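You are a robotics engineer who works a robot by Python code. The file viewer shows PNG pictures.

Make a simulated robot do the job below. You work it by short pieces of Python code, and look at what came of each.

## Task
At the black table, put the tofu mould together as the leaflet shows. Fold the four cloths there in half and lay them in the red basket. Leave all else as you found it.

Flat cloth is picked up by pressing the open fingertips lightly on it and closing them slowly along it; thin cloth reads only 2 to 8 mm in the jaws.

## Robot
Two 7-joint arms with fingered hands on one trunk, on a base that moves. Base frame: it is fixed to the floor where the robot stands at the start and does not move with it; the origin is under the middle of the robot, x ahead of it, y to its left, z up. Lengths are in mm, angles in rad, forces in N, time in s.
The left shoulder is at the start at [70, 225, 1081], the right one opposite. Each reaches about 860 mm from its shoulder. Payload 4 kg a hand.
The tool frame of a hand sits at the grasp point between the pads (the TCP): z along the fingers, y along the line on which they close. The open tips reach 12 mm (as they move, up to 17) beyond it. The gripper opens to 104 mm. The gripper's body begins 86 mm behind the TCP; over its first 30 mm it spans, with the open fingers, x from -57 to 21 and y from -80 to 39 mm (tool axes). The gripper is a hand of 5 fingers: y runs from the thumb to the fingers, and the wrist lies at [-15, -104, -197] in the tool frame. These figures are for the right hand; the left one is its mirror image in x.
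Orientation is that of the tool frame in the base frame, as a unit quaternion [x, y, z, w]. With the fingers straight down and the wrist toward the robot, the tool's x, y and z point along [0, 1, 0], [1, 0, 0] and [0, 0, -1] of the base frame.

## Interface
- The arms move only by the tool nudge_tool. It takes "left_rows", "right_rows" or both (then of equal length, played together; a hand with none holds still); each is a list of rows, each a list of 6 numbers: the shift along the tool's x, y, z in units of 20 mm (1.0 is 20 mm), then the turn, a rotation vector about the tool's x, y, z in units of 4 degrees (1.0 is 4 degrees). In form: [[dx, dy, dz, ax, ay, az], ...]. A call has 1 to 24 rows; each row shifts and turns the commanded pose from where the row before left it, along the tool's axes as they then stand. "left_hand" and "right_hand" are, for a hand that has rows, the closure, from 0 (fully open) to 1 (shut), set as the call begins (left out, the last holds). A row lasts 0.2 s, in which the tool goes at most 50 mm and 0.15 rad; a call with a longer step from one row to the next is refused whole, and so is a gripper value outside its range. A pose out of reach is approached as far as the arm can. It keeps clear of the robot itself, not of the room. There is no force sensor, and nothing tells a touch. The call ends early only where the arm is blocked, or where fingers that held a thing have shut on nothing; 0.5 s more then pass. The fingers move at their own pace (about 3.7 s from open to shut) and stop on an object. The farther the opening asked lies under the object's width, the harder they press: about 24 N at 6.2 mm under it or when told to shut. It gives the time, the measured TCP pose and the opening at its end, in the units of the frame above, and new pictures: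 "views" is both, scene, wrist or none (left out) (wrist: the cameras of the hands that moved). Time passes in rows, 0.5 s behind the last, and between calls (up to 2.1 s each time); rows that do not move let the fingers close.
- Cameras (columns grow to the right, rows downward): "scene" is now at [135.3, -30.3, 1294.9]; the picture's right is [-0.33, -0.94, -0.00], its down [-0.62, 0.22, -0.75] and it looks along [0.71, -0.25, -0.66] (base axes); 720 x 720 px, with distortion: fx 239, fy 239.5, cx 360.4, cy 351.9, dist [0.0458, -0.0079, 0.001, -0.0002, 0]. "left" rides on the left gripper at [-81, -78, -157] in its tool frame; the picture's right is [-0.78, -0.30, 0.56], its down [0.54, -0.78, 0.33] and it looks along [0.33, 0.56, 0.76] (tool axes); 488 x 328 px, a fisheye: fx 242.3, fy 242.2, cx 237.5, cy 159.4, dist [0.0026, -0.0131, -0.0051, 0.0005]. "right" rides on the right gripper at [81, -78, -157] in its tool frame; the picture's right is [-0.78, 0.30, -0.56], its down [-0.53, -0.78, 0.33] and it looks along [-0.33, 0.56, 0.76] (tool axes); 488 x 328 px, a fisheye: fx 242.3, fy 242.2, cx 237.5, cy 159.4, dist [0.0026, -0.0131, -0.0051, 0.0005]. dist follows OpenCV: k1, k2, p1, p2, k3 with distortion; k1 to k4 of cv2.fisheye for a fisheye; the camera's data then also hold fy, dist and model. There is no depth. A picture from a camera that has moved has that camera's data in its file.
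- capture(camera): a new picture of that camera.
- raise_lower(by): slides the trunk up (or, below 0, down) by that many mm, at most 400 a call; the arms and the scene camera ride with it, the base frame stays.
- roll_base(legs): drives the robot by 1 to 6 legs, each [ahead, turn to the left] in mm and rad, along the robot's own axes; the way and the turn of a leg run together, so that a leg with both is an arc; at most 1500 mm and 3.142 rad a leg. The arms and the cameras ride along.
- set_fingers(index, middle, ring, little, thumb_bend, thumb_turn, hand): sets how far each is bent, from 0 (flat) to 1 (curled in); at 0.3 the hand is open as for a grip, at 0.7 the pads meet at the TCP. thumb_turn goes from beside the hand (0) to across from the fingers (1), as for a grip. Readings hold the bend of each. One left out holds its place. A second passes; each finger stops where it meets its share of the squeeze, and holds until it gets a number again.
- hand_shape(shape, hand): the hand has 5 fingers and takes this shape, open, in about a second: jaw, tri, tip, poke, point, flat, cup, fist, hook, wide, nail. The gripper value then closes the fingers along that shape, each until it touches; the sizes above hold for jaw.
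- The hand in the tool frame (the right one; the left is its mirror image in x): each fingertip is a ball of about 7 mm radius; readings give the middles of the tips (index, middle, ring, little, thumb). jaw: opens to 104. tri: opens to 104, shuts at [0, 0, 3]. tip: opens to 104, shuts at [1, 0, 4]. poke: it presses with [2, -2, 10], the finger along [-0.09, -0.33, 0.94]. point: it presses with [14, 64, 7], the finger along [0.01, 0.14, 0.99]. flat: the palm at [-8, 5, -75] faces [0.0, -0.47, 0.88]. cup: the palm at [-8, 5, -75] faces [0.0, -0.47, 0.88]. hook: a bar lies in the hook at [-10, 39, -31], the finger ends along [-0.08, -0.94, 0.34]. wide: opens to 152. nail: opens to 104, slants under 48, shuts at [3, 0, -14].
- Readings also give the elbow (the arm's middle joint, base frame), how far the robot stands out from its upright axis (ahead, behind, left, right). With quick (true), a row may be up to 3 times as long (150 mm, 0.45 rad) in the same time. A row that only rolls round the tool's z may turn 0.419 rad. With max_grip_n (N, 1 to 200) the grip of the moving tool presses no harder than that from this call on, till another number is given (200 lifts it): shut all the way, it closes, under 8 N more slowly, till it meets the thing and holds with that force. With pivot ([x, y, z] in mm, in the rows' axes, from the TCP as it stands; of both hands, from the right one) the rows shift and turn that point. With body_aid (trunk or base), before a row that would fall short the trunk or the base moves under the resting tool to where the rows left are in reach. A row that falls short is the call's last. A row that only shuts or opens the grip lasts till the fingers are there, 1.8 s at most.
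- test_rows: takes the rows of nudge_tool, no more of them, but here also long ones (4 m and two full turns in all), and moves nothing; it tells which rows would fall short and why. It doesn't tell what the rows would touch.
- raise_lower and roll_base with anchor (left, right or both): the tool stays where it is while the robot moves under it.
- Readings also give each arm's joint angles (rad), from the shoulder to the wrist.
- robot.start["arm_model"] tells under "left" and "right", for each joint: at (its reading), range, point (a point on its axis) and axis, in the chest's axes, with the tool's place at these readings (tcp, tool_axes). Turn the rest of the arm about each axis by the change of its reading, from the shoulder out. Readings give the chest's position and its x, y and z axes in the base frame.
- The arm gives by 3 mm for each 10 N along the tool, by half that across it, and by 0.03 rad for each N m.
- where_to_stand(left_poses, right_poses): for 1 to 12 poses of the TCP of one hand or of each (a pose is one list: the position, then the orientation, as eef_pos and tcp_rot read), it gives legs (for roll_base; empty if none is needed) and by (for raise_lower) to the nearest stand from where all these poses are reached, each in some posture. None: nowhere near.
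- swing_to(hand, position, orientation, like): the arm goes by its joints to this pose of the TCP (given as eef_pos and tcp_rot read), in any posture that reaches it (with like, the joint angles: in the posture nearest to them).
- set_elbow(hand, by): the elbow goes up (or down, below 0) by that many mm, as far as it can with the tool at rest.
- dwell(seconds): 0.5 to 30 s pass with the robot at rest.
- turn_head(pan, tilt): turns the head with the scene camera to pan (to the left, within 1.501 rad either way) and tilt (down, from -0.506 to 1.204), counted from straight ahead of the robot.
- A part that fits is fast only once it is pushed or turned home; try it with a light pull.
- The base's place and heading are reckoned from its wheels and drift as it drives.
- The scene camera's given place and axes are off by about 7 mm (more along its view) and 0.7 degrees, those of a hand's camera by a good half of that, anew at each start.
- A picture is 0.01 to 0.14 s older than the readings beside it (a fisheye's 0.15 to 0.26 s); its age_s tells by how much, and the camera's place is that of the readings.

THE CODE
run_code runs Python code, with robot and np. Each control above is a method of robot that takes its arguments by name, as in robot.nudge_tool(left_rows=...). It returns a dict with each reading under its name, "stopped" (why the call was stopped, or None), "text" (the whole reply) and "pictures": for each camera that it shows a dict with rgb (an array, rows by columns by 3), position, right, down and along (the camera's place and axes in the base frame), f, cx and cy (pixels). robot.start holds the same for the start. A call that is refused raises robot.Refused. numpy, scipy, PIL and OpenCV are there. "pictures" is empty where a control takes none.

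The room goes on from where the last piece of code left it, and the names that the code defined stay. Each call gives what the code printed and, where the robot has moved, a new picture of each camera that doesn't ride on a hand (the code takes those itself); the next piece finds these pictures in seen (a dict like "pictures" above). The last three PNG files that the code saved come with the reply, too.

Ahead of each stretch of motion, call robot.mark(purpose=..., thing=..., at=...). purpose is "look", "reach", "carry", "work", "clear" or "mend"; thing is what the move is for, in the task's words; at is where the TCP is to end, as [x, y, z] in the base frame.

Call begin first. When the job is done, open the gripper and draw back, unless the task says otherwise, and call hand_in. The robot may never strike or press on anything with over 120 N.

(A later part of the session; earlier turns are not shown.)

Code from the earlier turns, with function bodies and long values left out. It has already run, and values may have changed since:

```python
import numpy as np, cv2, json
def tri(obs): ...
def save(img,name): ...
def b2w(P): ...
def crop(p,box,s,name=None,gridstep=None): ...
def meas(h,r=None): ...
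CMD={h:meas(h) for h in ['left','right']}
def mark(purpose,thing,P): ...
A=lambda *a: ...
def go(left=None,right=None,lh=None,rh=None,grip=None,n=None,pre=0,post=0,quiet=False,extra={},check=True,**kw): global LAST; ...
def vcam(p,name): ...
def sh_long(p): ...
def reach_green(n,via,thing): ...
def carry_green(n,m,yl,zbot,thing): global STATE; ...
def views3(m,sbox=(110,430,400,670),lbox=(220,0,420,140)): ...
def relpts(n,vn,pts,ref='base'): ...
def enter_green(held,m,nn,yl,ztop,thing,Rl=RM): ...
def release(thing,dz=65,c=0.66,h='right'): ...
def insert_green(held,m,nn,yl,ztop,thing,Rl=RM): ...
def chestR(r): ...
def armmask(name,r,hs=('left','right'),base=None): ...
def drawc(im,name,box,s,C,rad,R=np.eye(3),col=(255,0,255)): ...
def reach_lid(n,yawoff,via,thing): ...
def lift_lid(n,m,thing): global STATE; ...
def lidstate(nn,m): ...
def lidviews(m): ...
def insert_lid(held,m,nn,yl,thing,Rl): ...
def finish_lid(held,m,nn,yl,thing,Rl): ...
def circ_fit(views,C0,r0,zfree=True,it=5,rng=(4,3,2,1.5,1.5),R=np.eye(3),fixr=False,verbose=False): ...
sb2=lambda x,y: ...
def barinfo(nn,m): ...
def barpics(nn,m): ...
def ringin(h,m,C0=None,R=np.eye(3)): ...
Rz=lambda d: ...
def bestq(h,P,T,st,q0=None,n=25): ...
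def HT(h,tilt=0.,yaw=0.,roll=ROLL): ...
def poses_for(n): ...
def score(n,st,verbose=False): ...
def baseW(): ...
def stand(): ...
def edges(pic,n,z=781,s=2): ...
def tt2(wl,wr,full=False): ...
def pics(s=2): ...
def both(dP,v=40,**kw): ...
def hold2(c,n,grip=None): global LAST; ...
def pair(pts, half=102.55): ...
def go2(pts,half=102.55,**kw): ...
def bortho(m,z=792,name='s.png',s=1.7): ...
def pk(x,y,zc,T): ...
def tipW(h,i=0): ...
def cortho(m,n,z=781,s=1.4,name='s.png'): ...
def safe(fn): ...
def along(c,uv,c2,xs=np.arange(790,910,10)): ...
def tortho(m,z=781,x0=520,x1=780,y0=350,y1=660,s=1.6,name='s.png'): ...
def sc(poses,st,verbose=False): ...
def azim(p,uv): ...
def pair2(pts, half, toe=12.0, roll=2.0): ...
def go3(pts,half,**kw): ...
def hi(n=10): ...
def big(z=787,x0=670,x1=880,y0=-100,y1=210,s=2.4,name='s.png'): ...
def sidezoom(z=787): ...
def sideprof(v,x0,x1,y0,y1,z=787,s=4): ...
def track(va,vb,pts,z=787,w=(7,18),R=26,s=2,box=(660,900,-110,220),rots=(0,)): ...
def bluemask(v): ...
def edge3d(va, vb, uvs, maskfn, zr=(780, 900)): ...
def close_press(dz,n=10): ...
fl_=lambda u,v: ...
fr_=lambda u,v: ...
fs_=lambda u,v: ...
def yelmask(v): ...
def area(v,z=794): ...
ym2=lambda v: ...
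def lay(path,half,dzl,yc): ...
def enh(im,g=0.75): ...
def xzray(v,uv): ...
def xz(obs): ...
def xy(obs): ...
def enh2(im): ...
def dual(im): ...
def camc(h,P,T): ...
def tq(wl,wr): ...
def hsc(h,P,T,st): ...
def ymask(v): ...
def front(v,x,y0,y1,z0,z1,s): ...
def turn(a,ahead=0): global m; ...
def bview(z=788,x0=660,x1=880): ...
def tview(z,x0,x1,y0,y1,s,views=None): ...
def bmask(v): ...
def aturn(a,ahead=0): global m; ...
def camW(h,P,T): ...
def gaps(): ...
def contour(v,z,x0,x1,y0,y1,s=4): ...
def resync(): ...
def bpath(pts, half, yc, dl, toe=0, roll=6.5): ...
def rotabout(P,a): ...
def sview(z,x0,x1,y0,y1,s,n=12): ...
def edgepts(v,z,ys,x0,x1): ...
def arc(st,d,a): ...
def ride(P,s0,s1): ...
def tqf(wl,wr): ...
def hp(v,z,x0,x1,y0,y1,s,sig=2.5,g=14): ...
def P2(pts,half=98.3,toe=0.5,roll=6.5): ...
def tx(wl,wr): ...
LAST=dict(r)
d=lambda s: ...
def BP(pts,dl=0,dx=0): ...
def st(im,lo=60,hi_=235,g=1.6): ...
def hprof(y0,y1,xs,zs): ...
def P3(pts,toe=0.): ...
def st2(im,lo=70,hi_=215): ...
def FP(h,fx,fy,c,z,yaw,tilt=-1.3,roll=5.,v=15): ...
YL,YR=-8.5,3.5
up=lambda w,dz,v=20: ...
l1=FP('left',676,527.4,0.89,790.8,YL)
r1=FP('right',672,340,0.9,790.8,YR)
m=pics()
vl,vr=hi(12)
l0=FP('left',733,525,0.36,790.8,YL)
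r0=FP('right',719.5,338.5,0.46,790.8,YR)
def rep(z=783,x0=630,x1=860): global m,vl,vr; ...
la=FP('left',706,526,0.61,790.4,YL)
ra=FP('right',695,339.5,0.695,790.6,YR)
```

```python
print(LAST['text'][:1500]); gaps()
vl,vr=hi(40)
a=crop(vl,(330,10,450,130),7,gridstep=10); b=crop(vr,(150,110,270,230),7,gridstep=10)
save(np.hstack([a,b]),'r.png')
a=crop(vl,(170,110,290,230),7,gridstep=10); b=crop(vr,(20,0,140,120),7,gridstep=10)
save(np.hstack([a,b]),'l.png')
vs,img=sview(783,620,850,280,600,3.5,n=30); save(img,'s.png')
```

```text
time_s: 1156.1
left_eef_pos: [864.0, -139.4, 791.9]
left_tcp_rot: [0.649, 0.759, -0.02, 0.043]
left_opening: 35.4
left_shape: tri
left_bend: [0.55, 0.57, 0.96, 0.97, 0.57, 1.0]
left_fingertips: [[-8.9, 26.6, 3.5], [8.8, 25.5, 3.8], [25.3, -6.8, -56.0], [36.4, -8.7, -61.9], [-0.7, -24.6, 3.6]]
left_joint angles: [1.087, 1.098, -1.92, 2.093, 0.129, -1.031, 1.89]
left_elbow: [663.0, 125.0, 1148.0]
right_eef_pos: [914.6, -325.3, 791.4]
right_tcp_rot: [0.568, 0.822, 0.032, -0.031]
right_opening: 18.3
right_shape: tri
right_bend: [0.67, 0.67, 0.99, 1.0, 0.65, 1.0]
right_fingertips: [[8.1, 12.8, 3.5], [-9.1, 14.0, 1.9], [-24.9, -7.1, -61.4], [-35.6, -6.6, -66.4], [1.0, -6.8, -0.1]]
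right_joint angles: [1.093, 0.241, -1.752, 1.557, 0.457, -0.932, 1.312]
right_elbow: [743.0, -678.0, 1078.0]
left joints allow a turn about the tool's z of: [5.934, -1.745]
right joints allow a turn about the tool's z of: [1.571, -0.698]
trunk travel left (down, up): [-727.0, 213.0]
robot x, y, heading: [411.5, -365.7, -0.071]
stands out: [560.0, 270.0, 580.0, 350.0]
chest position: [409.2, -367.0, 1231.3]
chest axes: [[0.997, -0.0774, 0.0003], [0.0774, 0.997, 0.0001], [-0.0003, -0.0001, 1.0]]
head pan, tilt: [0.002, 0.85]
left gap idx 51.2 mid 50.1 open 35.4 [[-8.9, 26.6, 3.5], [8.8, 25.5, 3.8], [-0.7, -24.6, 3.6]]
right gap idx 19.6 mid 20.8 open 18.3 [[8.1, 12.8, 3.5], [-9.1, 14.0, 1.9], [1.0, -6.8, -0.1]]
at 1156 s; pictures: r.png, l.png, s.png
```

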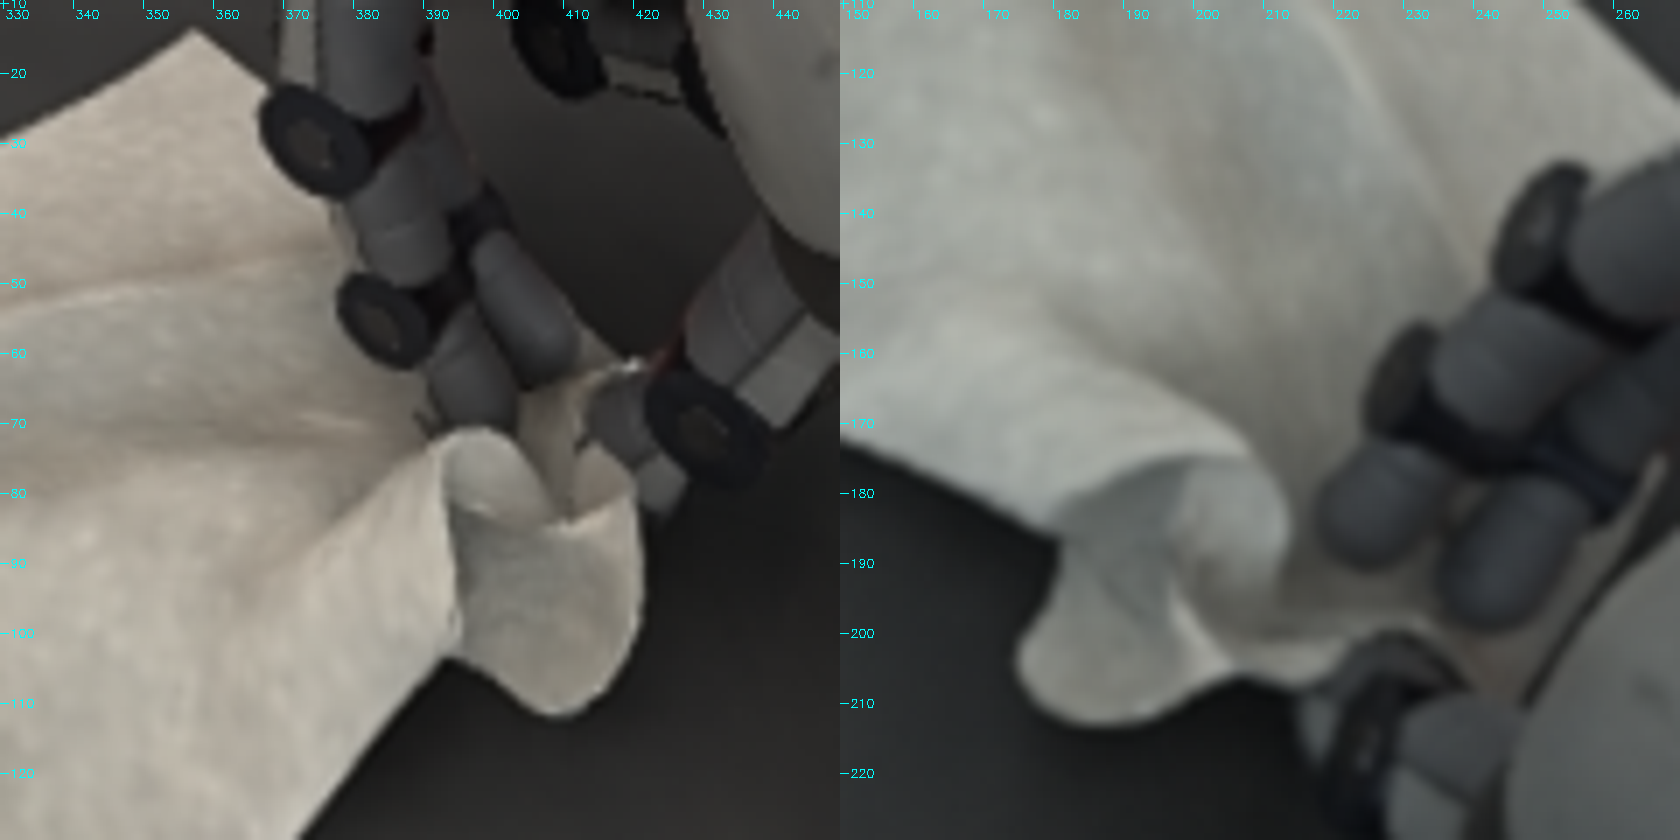

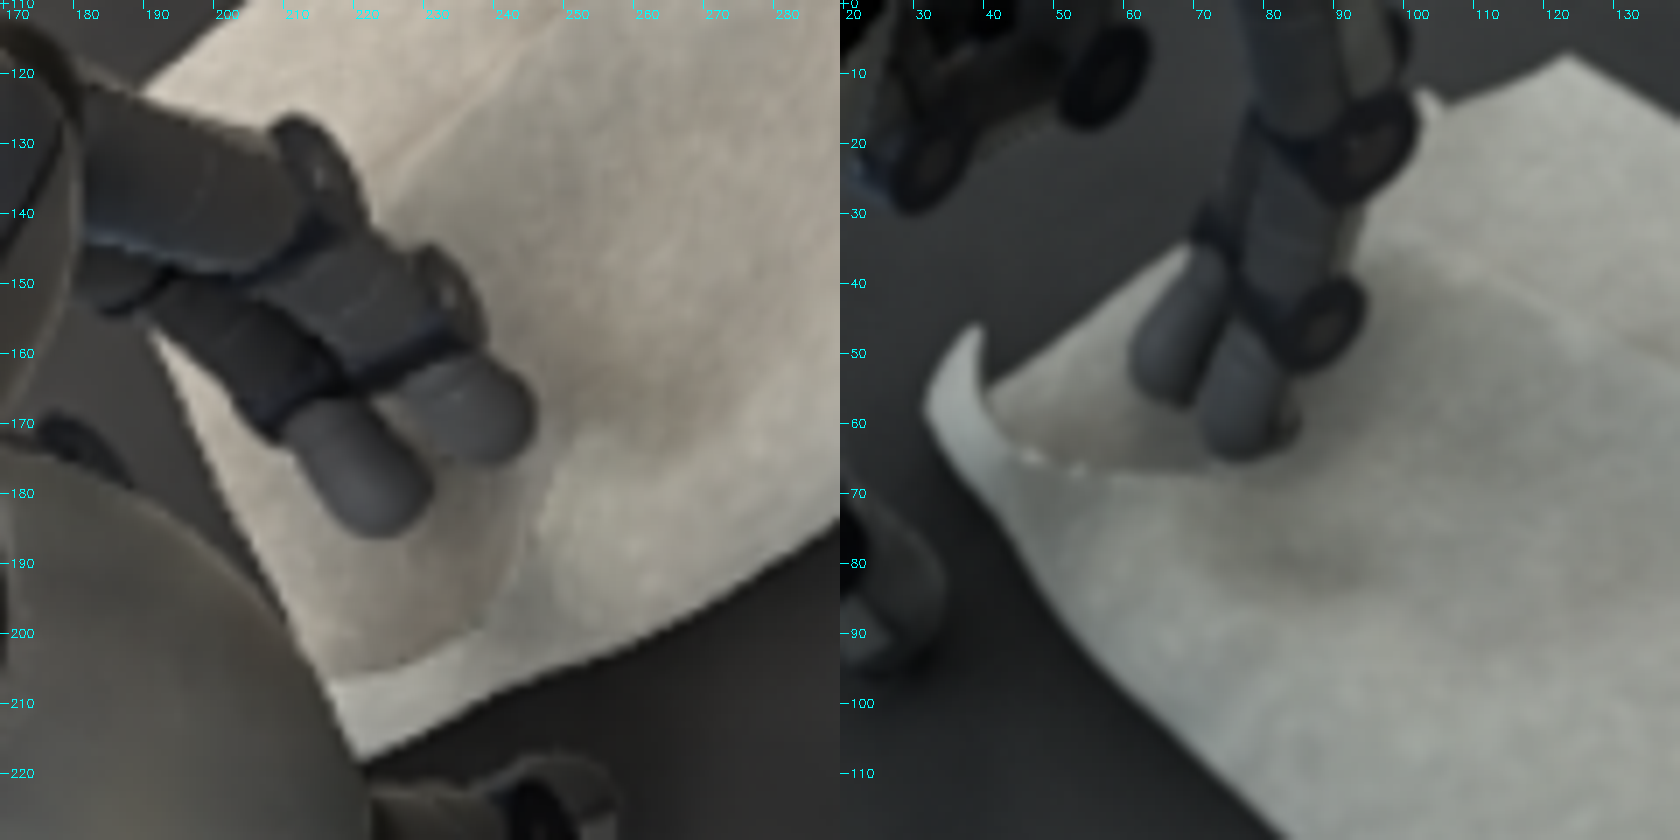

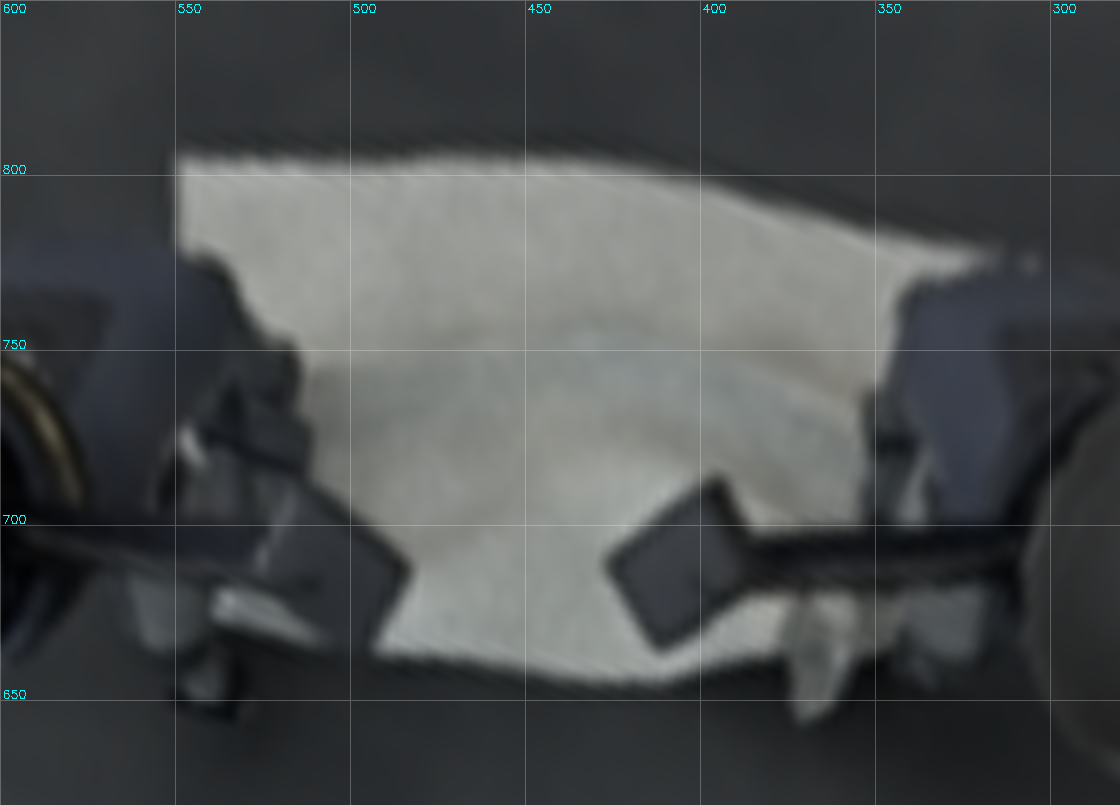

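```python
mark('reach','white cloth',A(676,438,792))
Pl,Tl=CMD['left']; Pr,Tr=CMD['right']
wl=[(A(680.5,532,793.5),Tl,6),(A(681,536.5,792.6),HT('left',-2,-5,5),6)]
wr=[(A(Pr[0],Pr[1],790.6),Tr,6)]
safe(lambda: go(left=wl,right=wr,lh=0.80,n=4,quiet=True)); gaps()
rep(783,620,850)
```

```text
left gap idx 35.0 mid 34.6 open 22.0 [[-8.9, 17.3, 3.7], [8.0, 16.9, 3.8], [-0.1, -17.7, 2.5]]
right gap idx 26.6 mid 27.3 open 14.8 [[8.2, 12.3, 3.6], [-9.0, 13.0, 3.7], [-0.5, -14.3, 2.4]]
left [678.4 536.6 792.9] [[694.9, 525.9, 790.7], [696.1, 542.7, 789.0], [660.9, 537.9, 789.8]]
right [672.1 337.2 792.1] [[683.9, 346.4, 789.4], [685.7, 329.3, 787.9], [657.9, 336.0, 789.4]]
at 1158 s; pictures: scene, l.png, r.png, s.png
```

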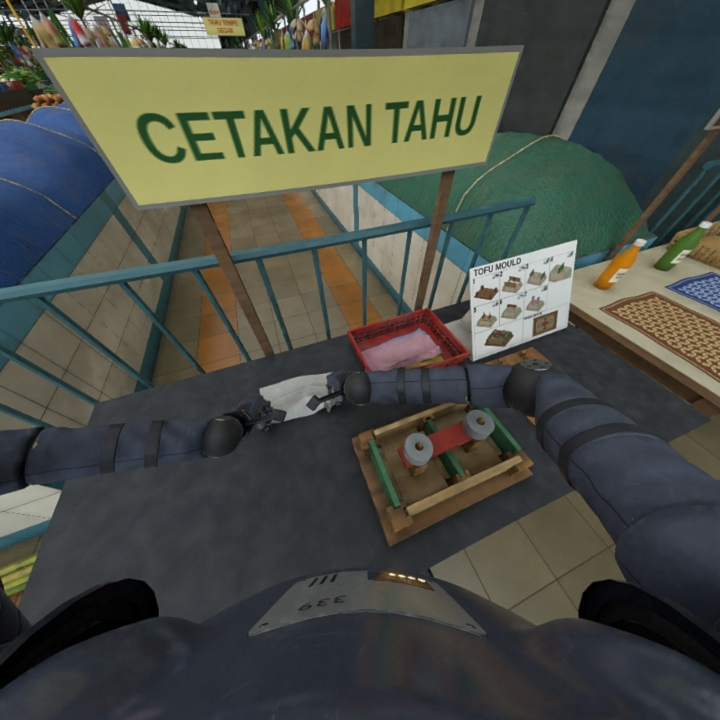

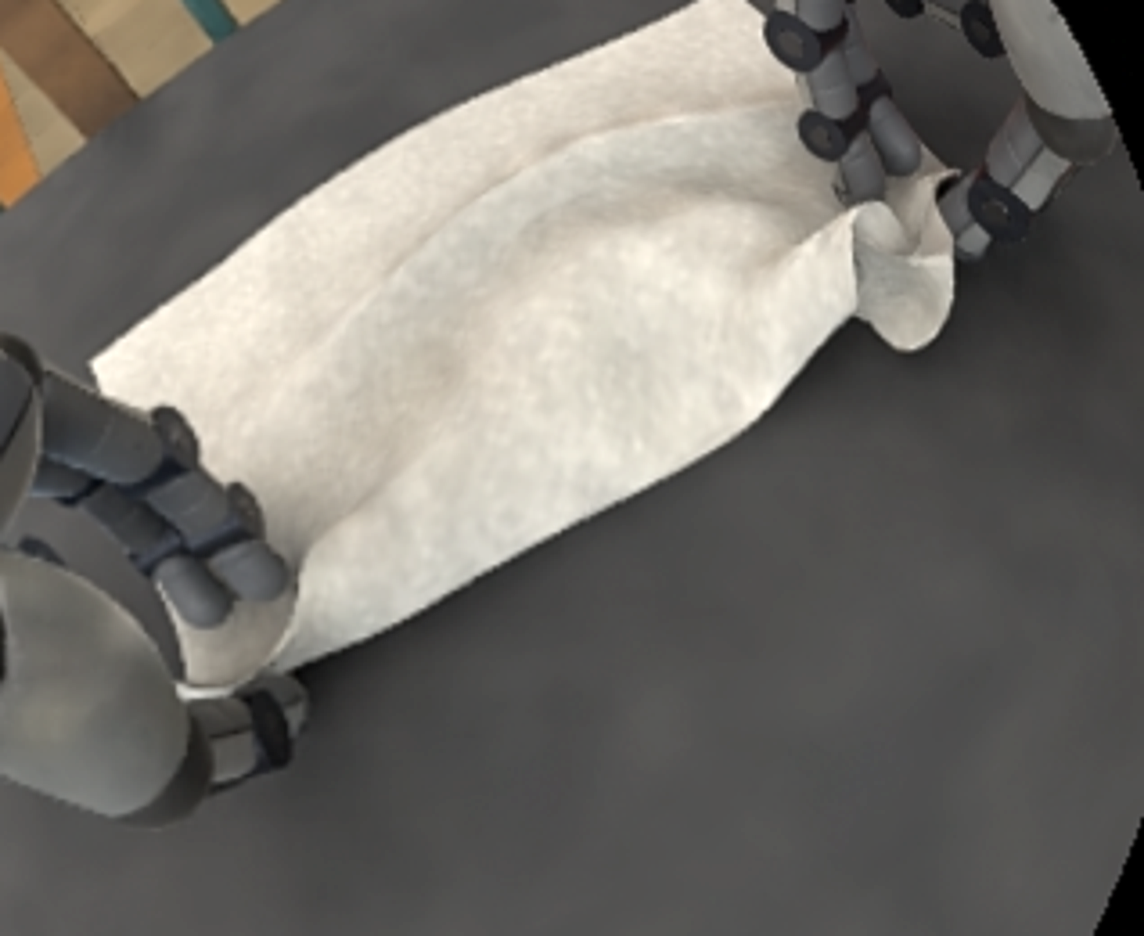

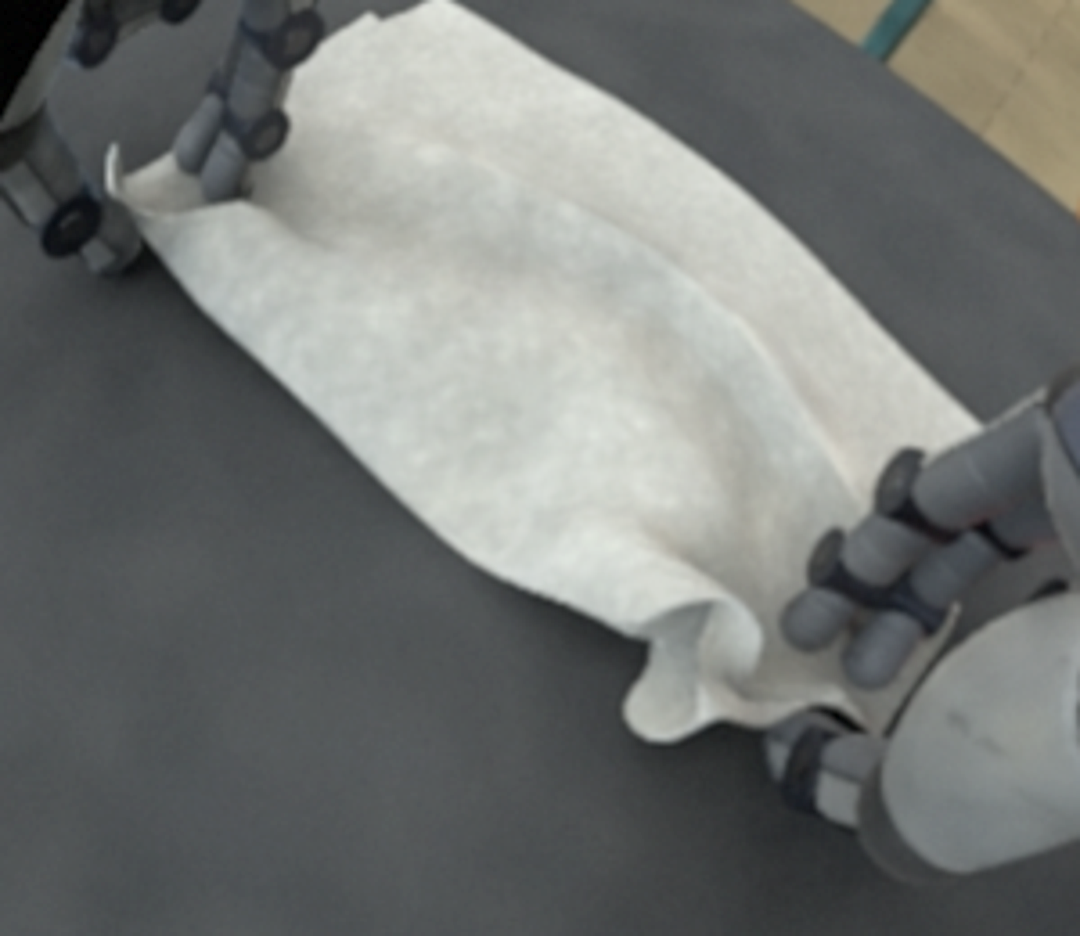

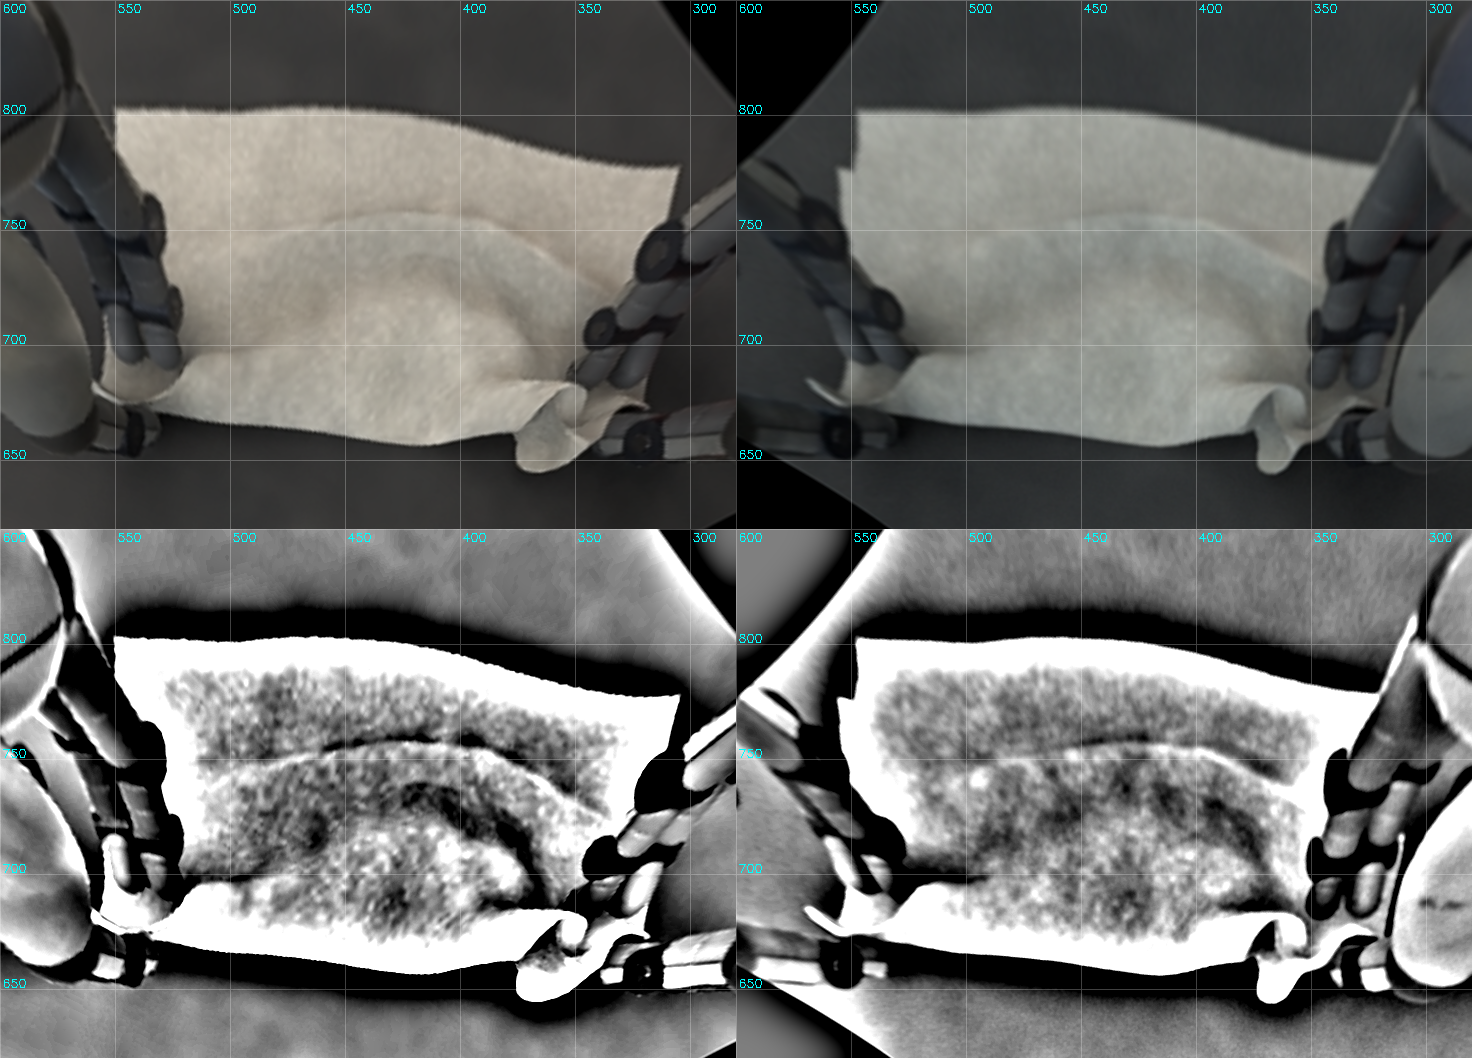

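```python
Pl,Tl=CMD['left']; Pr,Tr=CMD['right']
safe(lambda: go(left=[(A(679,536.5,792.2),Tl,6)],right=[(A(672.5,Pr[1],791.2),Tr,6)],lh=1.0,rh=1.0,n=5,quiet=True)); gaps()
rep(783,620,850)
```

```text
left gap idx 12.4 mid 12.7 open 0.0 [[-8.4, 2.6, 3.9], [9.0, 2.9, 3.3], [-1.6, -9.8, 4.5]]
right gap idx 10.7 mid 9.9 open 0.6 [[7.4, 7.2, 3.8], [-6.8, 6.4, 2.9], [-0.6, -3.5, 0.4]]
left [677.8 536.7 794.4] [[679.8, 527.8, 791.4], [681.7, 545.0, 790.4], [668.1, 535.6, 789.7]]
right [671.2 337.1 792.9] [[678.0, 345.2, 789.9], [678.1, 331.0, 789.5], [667.8, 336.3, 792.4]]
at 1160 s; pictures: scene, l.png, r.png, s.png
```

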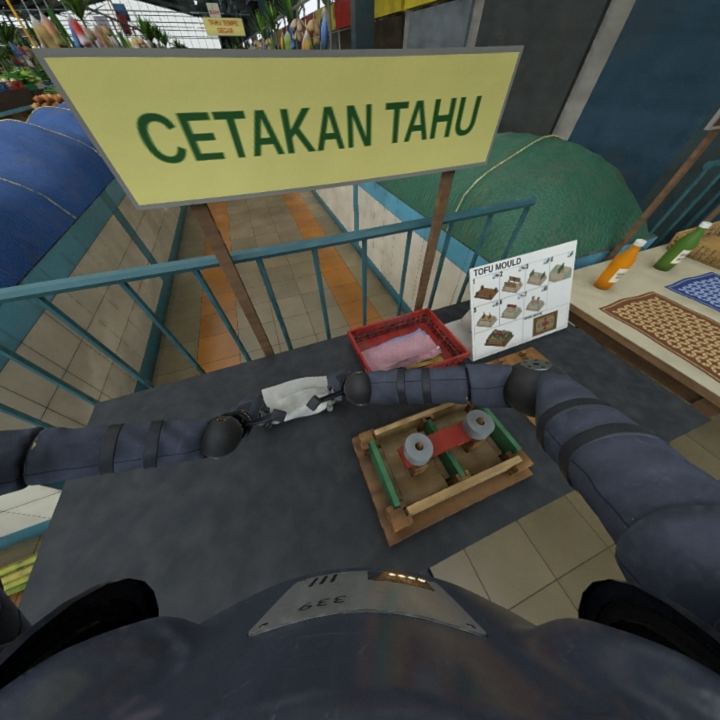

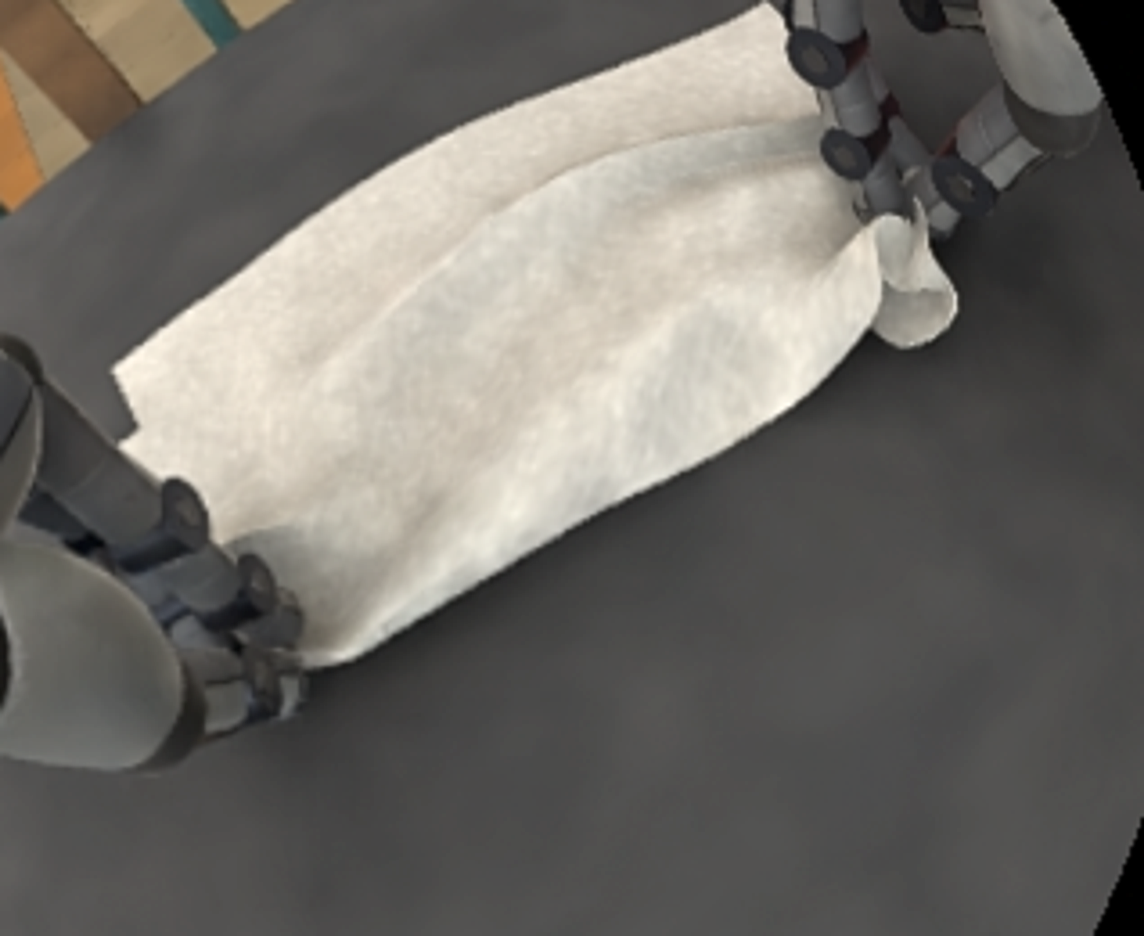

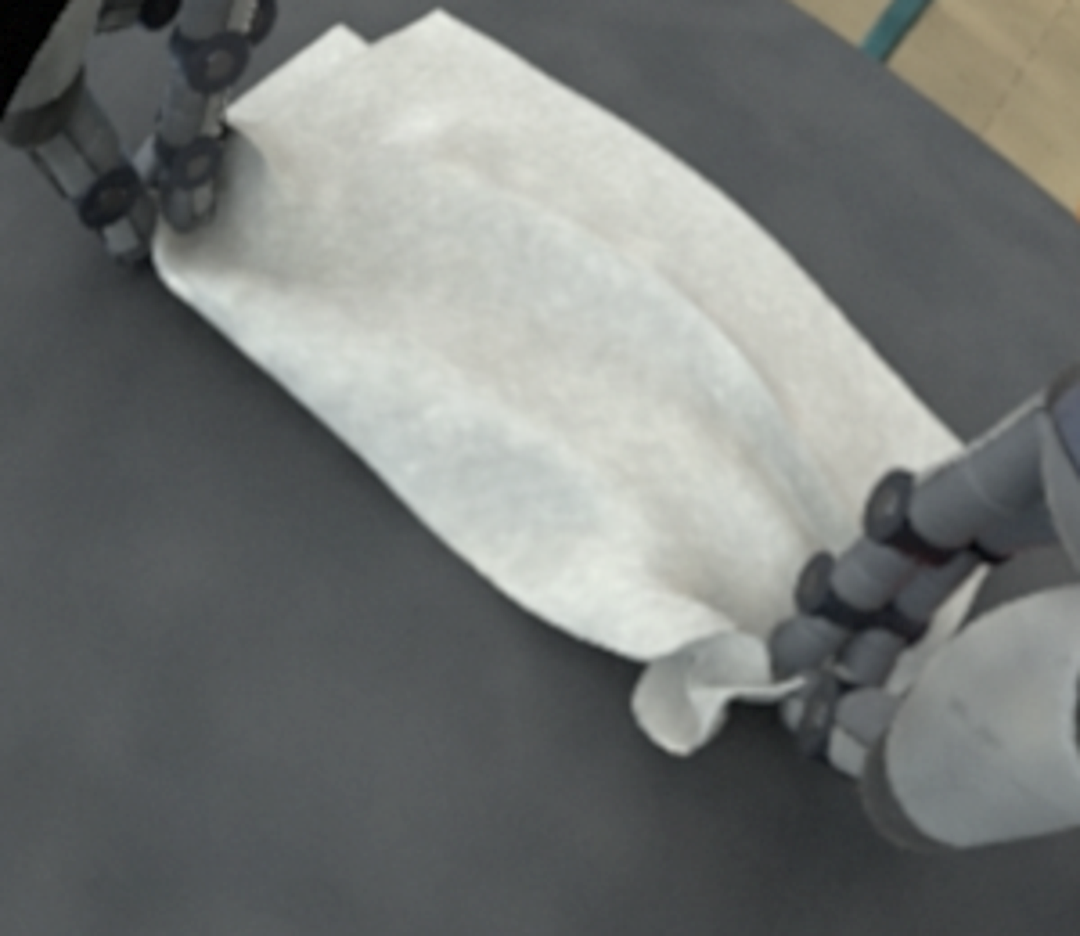

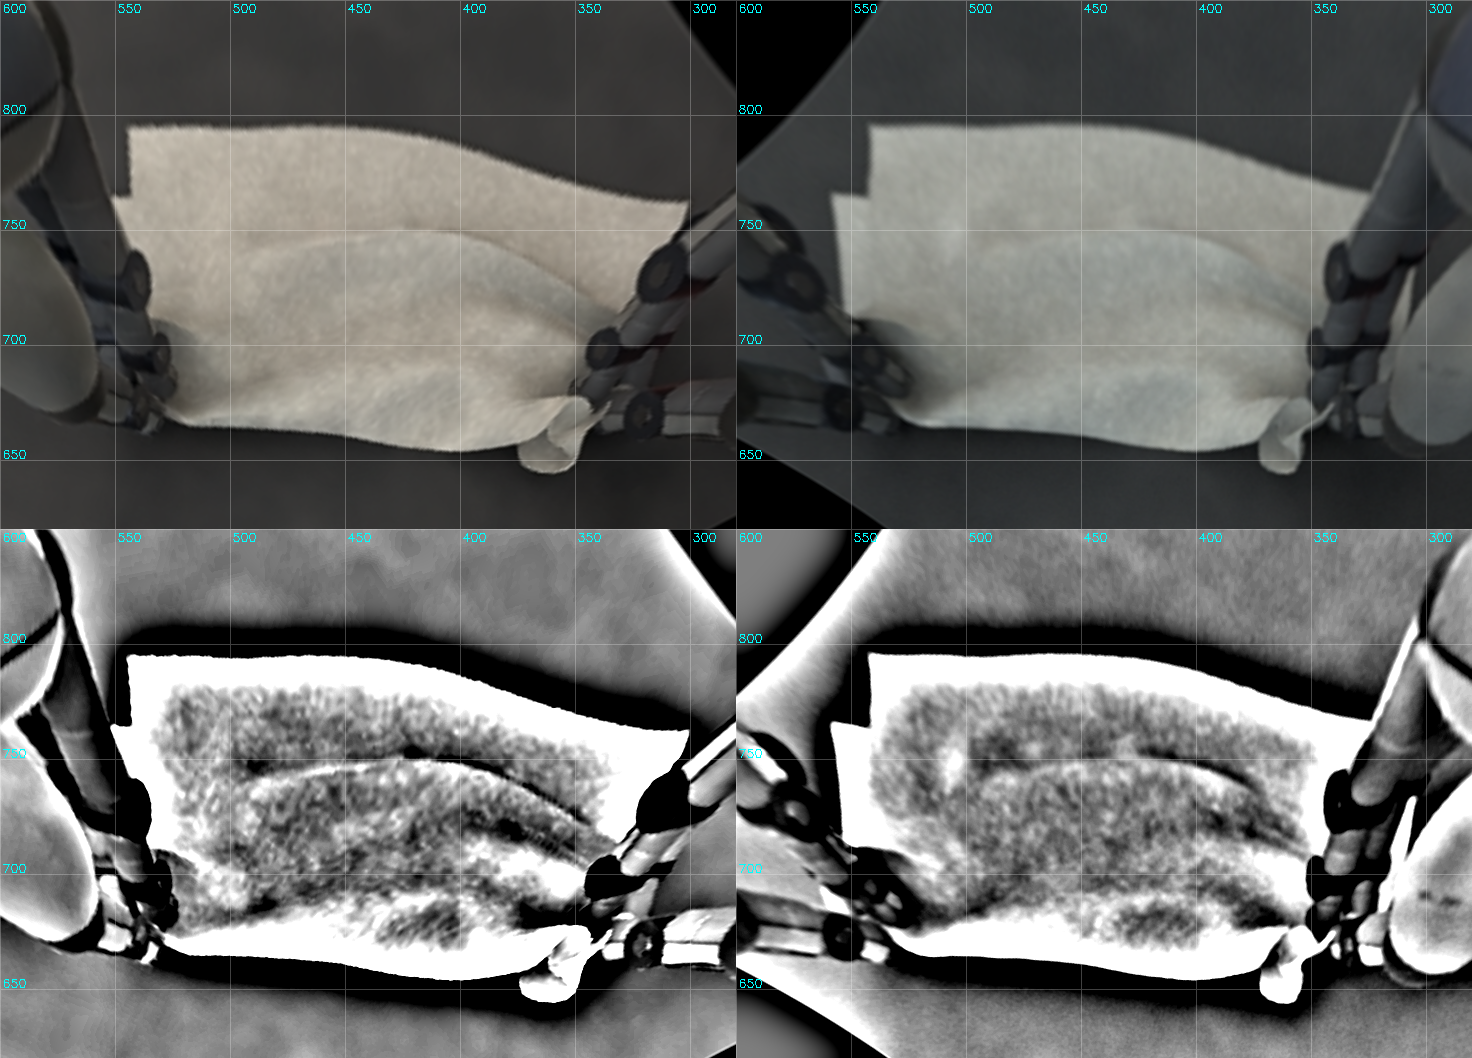

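```python
pts=[(682,437,820,-6,-2,101,5,12),(705,437,865,-15,-3,103,5,20),(740,432,925,-30,-5,104,5,25),(775,420,985,-45,-6,104,5,25)]
wl,wr=P3(pts); print(tx(wl,wr))
mark('carry','white cloth',A(775,420,985))
safe(lambda: go(left=wl,right=wr,quiet=True)); gaps()
print(np.round(LAST['right_joint angles'],2),b2w(LAST['right_elbow']))
m=pics(); vl,vr=hi(14)
save(enh(crop(vl,(0,0,488,328),2.6)),'l.png'); save(enh(crop(vr,(0,0,488,328),2.6)),'r.png')
vs,_=sview(825,620,920,-130,260,2.4)
save(np.hstack([front(v,790,270,570,780,1020,1.7) for v in (vl,vr,vs)]),'s.png')
```

```text
exact N=12 every row is in reach
left gap idx 10.9 mid 10.2 open 0.0 [[-8.3, 1.9, 3.4], [9.2, 1.2, 2.6], [-0.9, -9.0, 3.7]]
right gap idx 5.0 mid 10.4 open 0.0 [[4.1, 2.0, 1.9], [-7.9, 7.4, 4.0], [-4.9, -3.0, 0.9]]
[ 1.1  0.3 -1.6  1.8 -0.3 -1.1  1.7] [ 402.6   35.5 1096. ]
at 1165 s; pictures: scene, l.png, r.png, s.png
```

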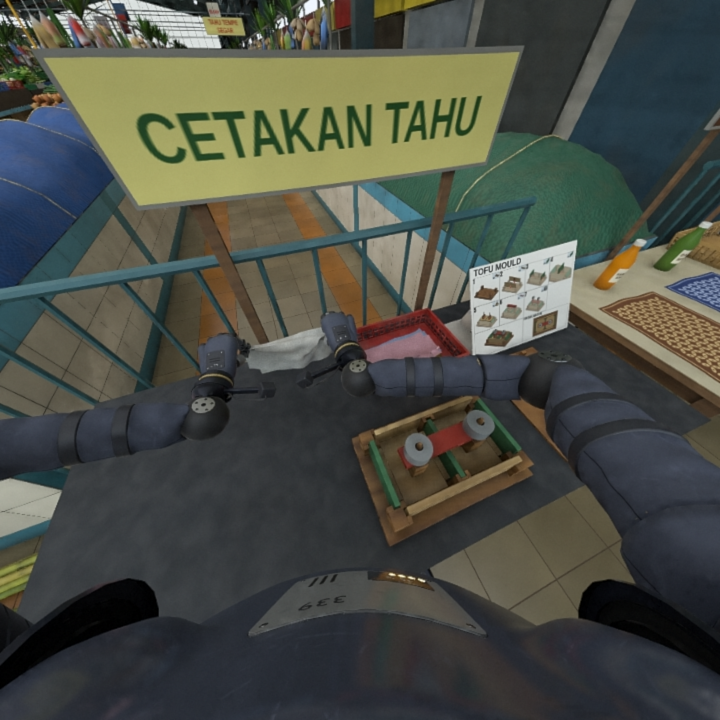

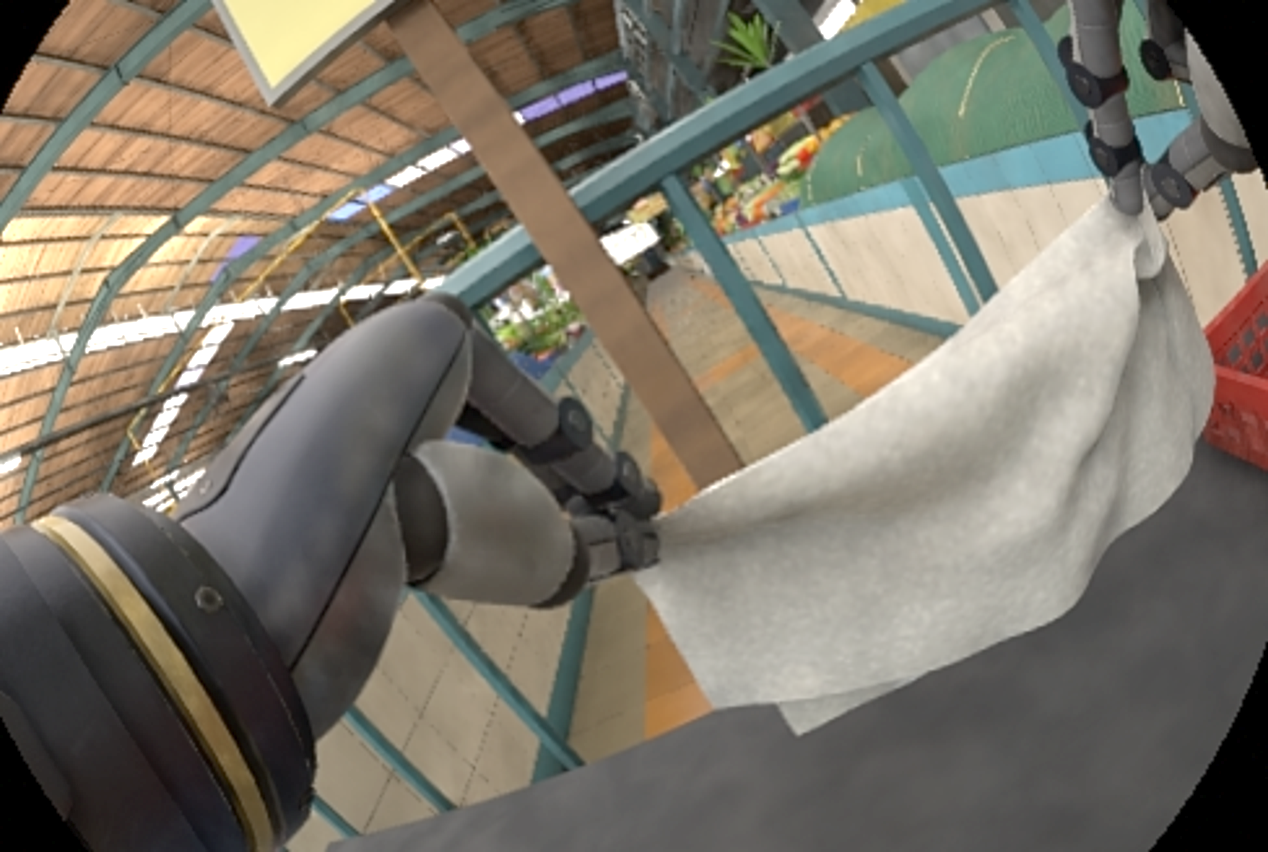

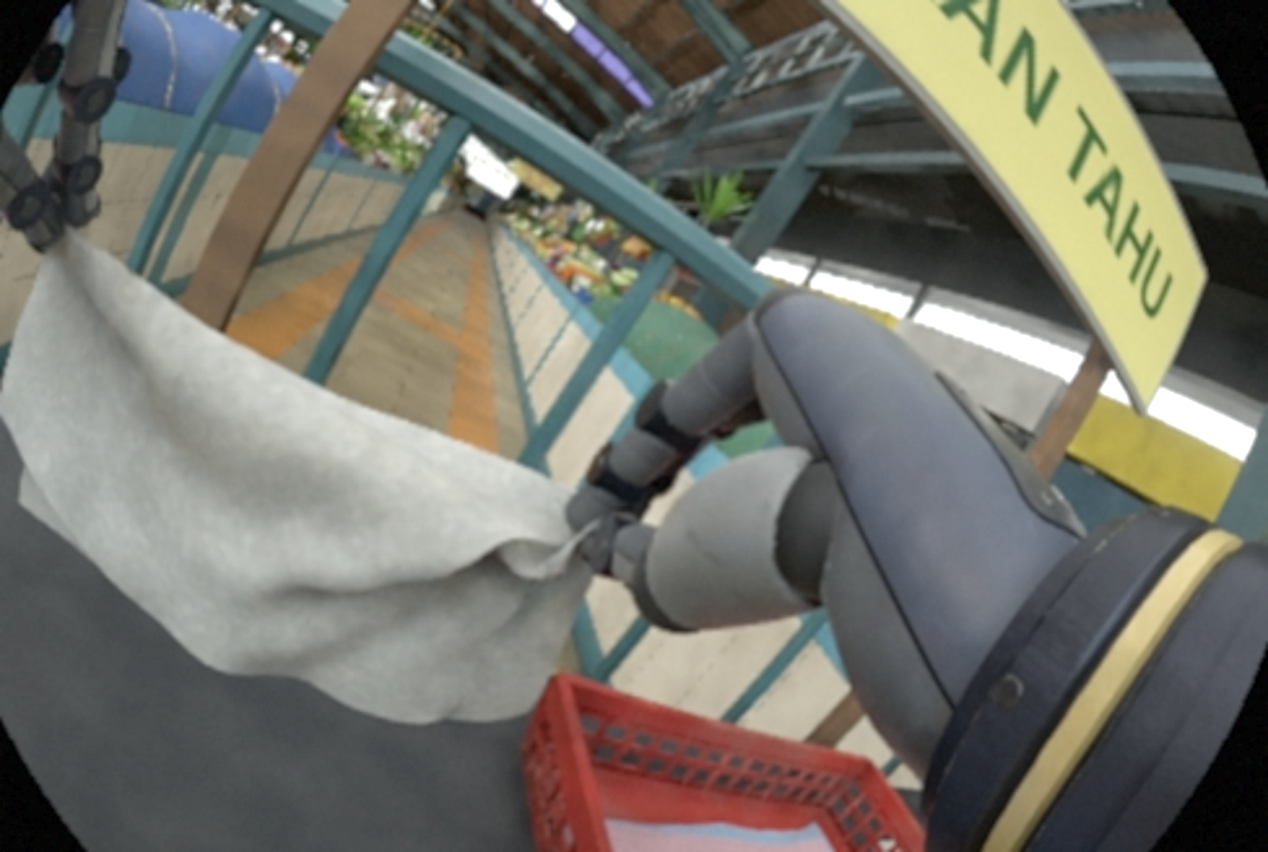

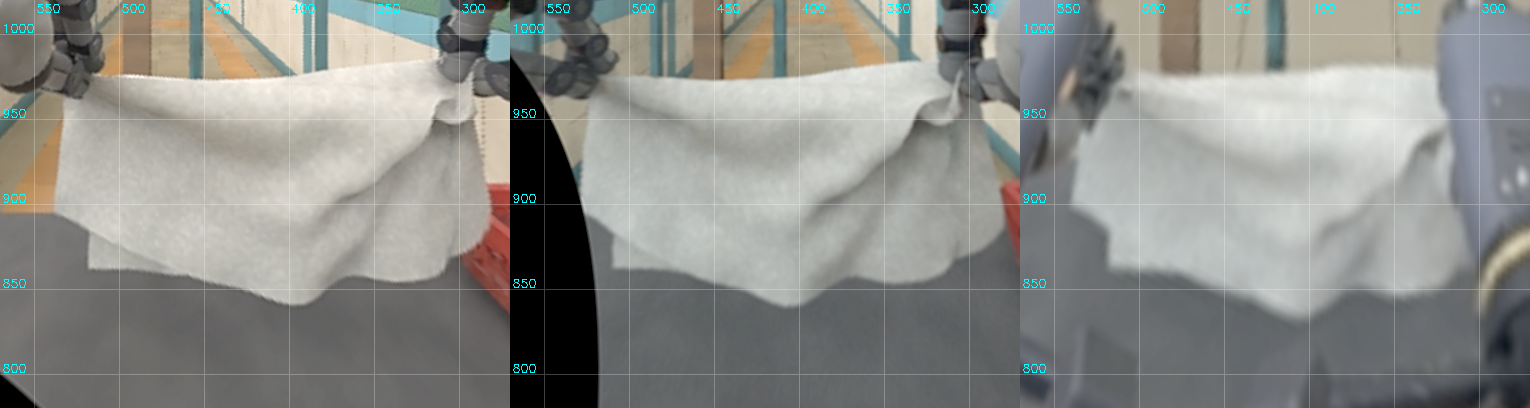

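```python
vl,vr=hi(40)
a=crop(vl,(385,50,485,200),6,gridstep=10); b=crop(vr,(150,160,250,310),6,gridstep=10)
save(enh(np.hstack([a,b])),'r.png')
pts={'near L':((713,708),(-1,415)),'far L':((800,735),(20,500)),'near low':((1065,612),(228,673))}
for k,(a,b) in pts.items():
    X,e=tri([(vl,np.array(a)/2.6-0.3),(vr,np.array(b)/2.6-0.3)]); print(k,X.round(1),e)
print(meas('left')[0],meas('right')[0])
vs,_=sview(825,620,920,-130,260,2.4,n=30)
save(enh(crop(vs,(220,305,360,395),9)),'s.png')
```

```text
near L [824.1 550.6 868.2] [array([0.4, 0.7]), array([ 0.3, -0.8])]
far L [811.6 522.  842.5] [array([-0.3, -0.5]), array([-0.3,  0.6])]
near low [785.5 398.1 846.6] [array([-0. , -0.1]), array([-0. ,  0.1])]
[783.9 523.4 985.9] [763.2 317.1 987.6]
at 1165 s; pictures: r.png, s.png
```

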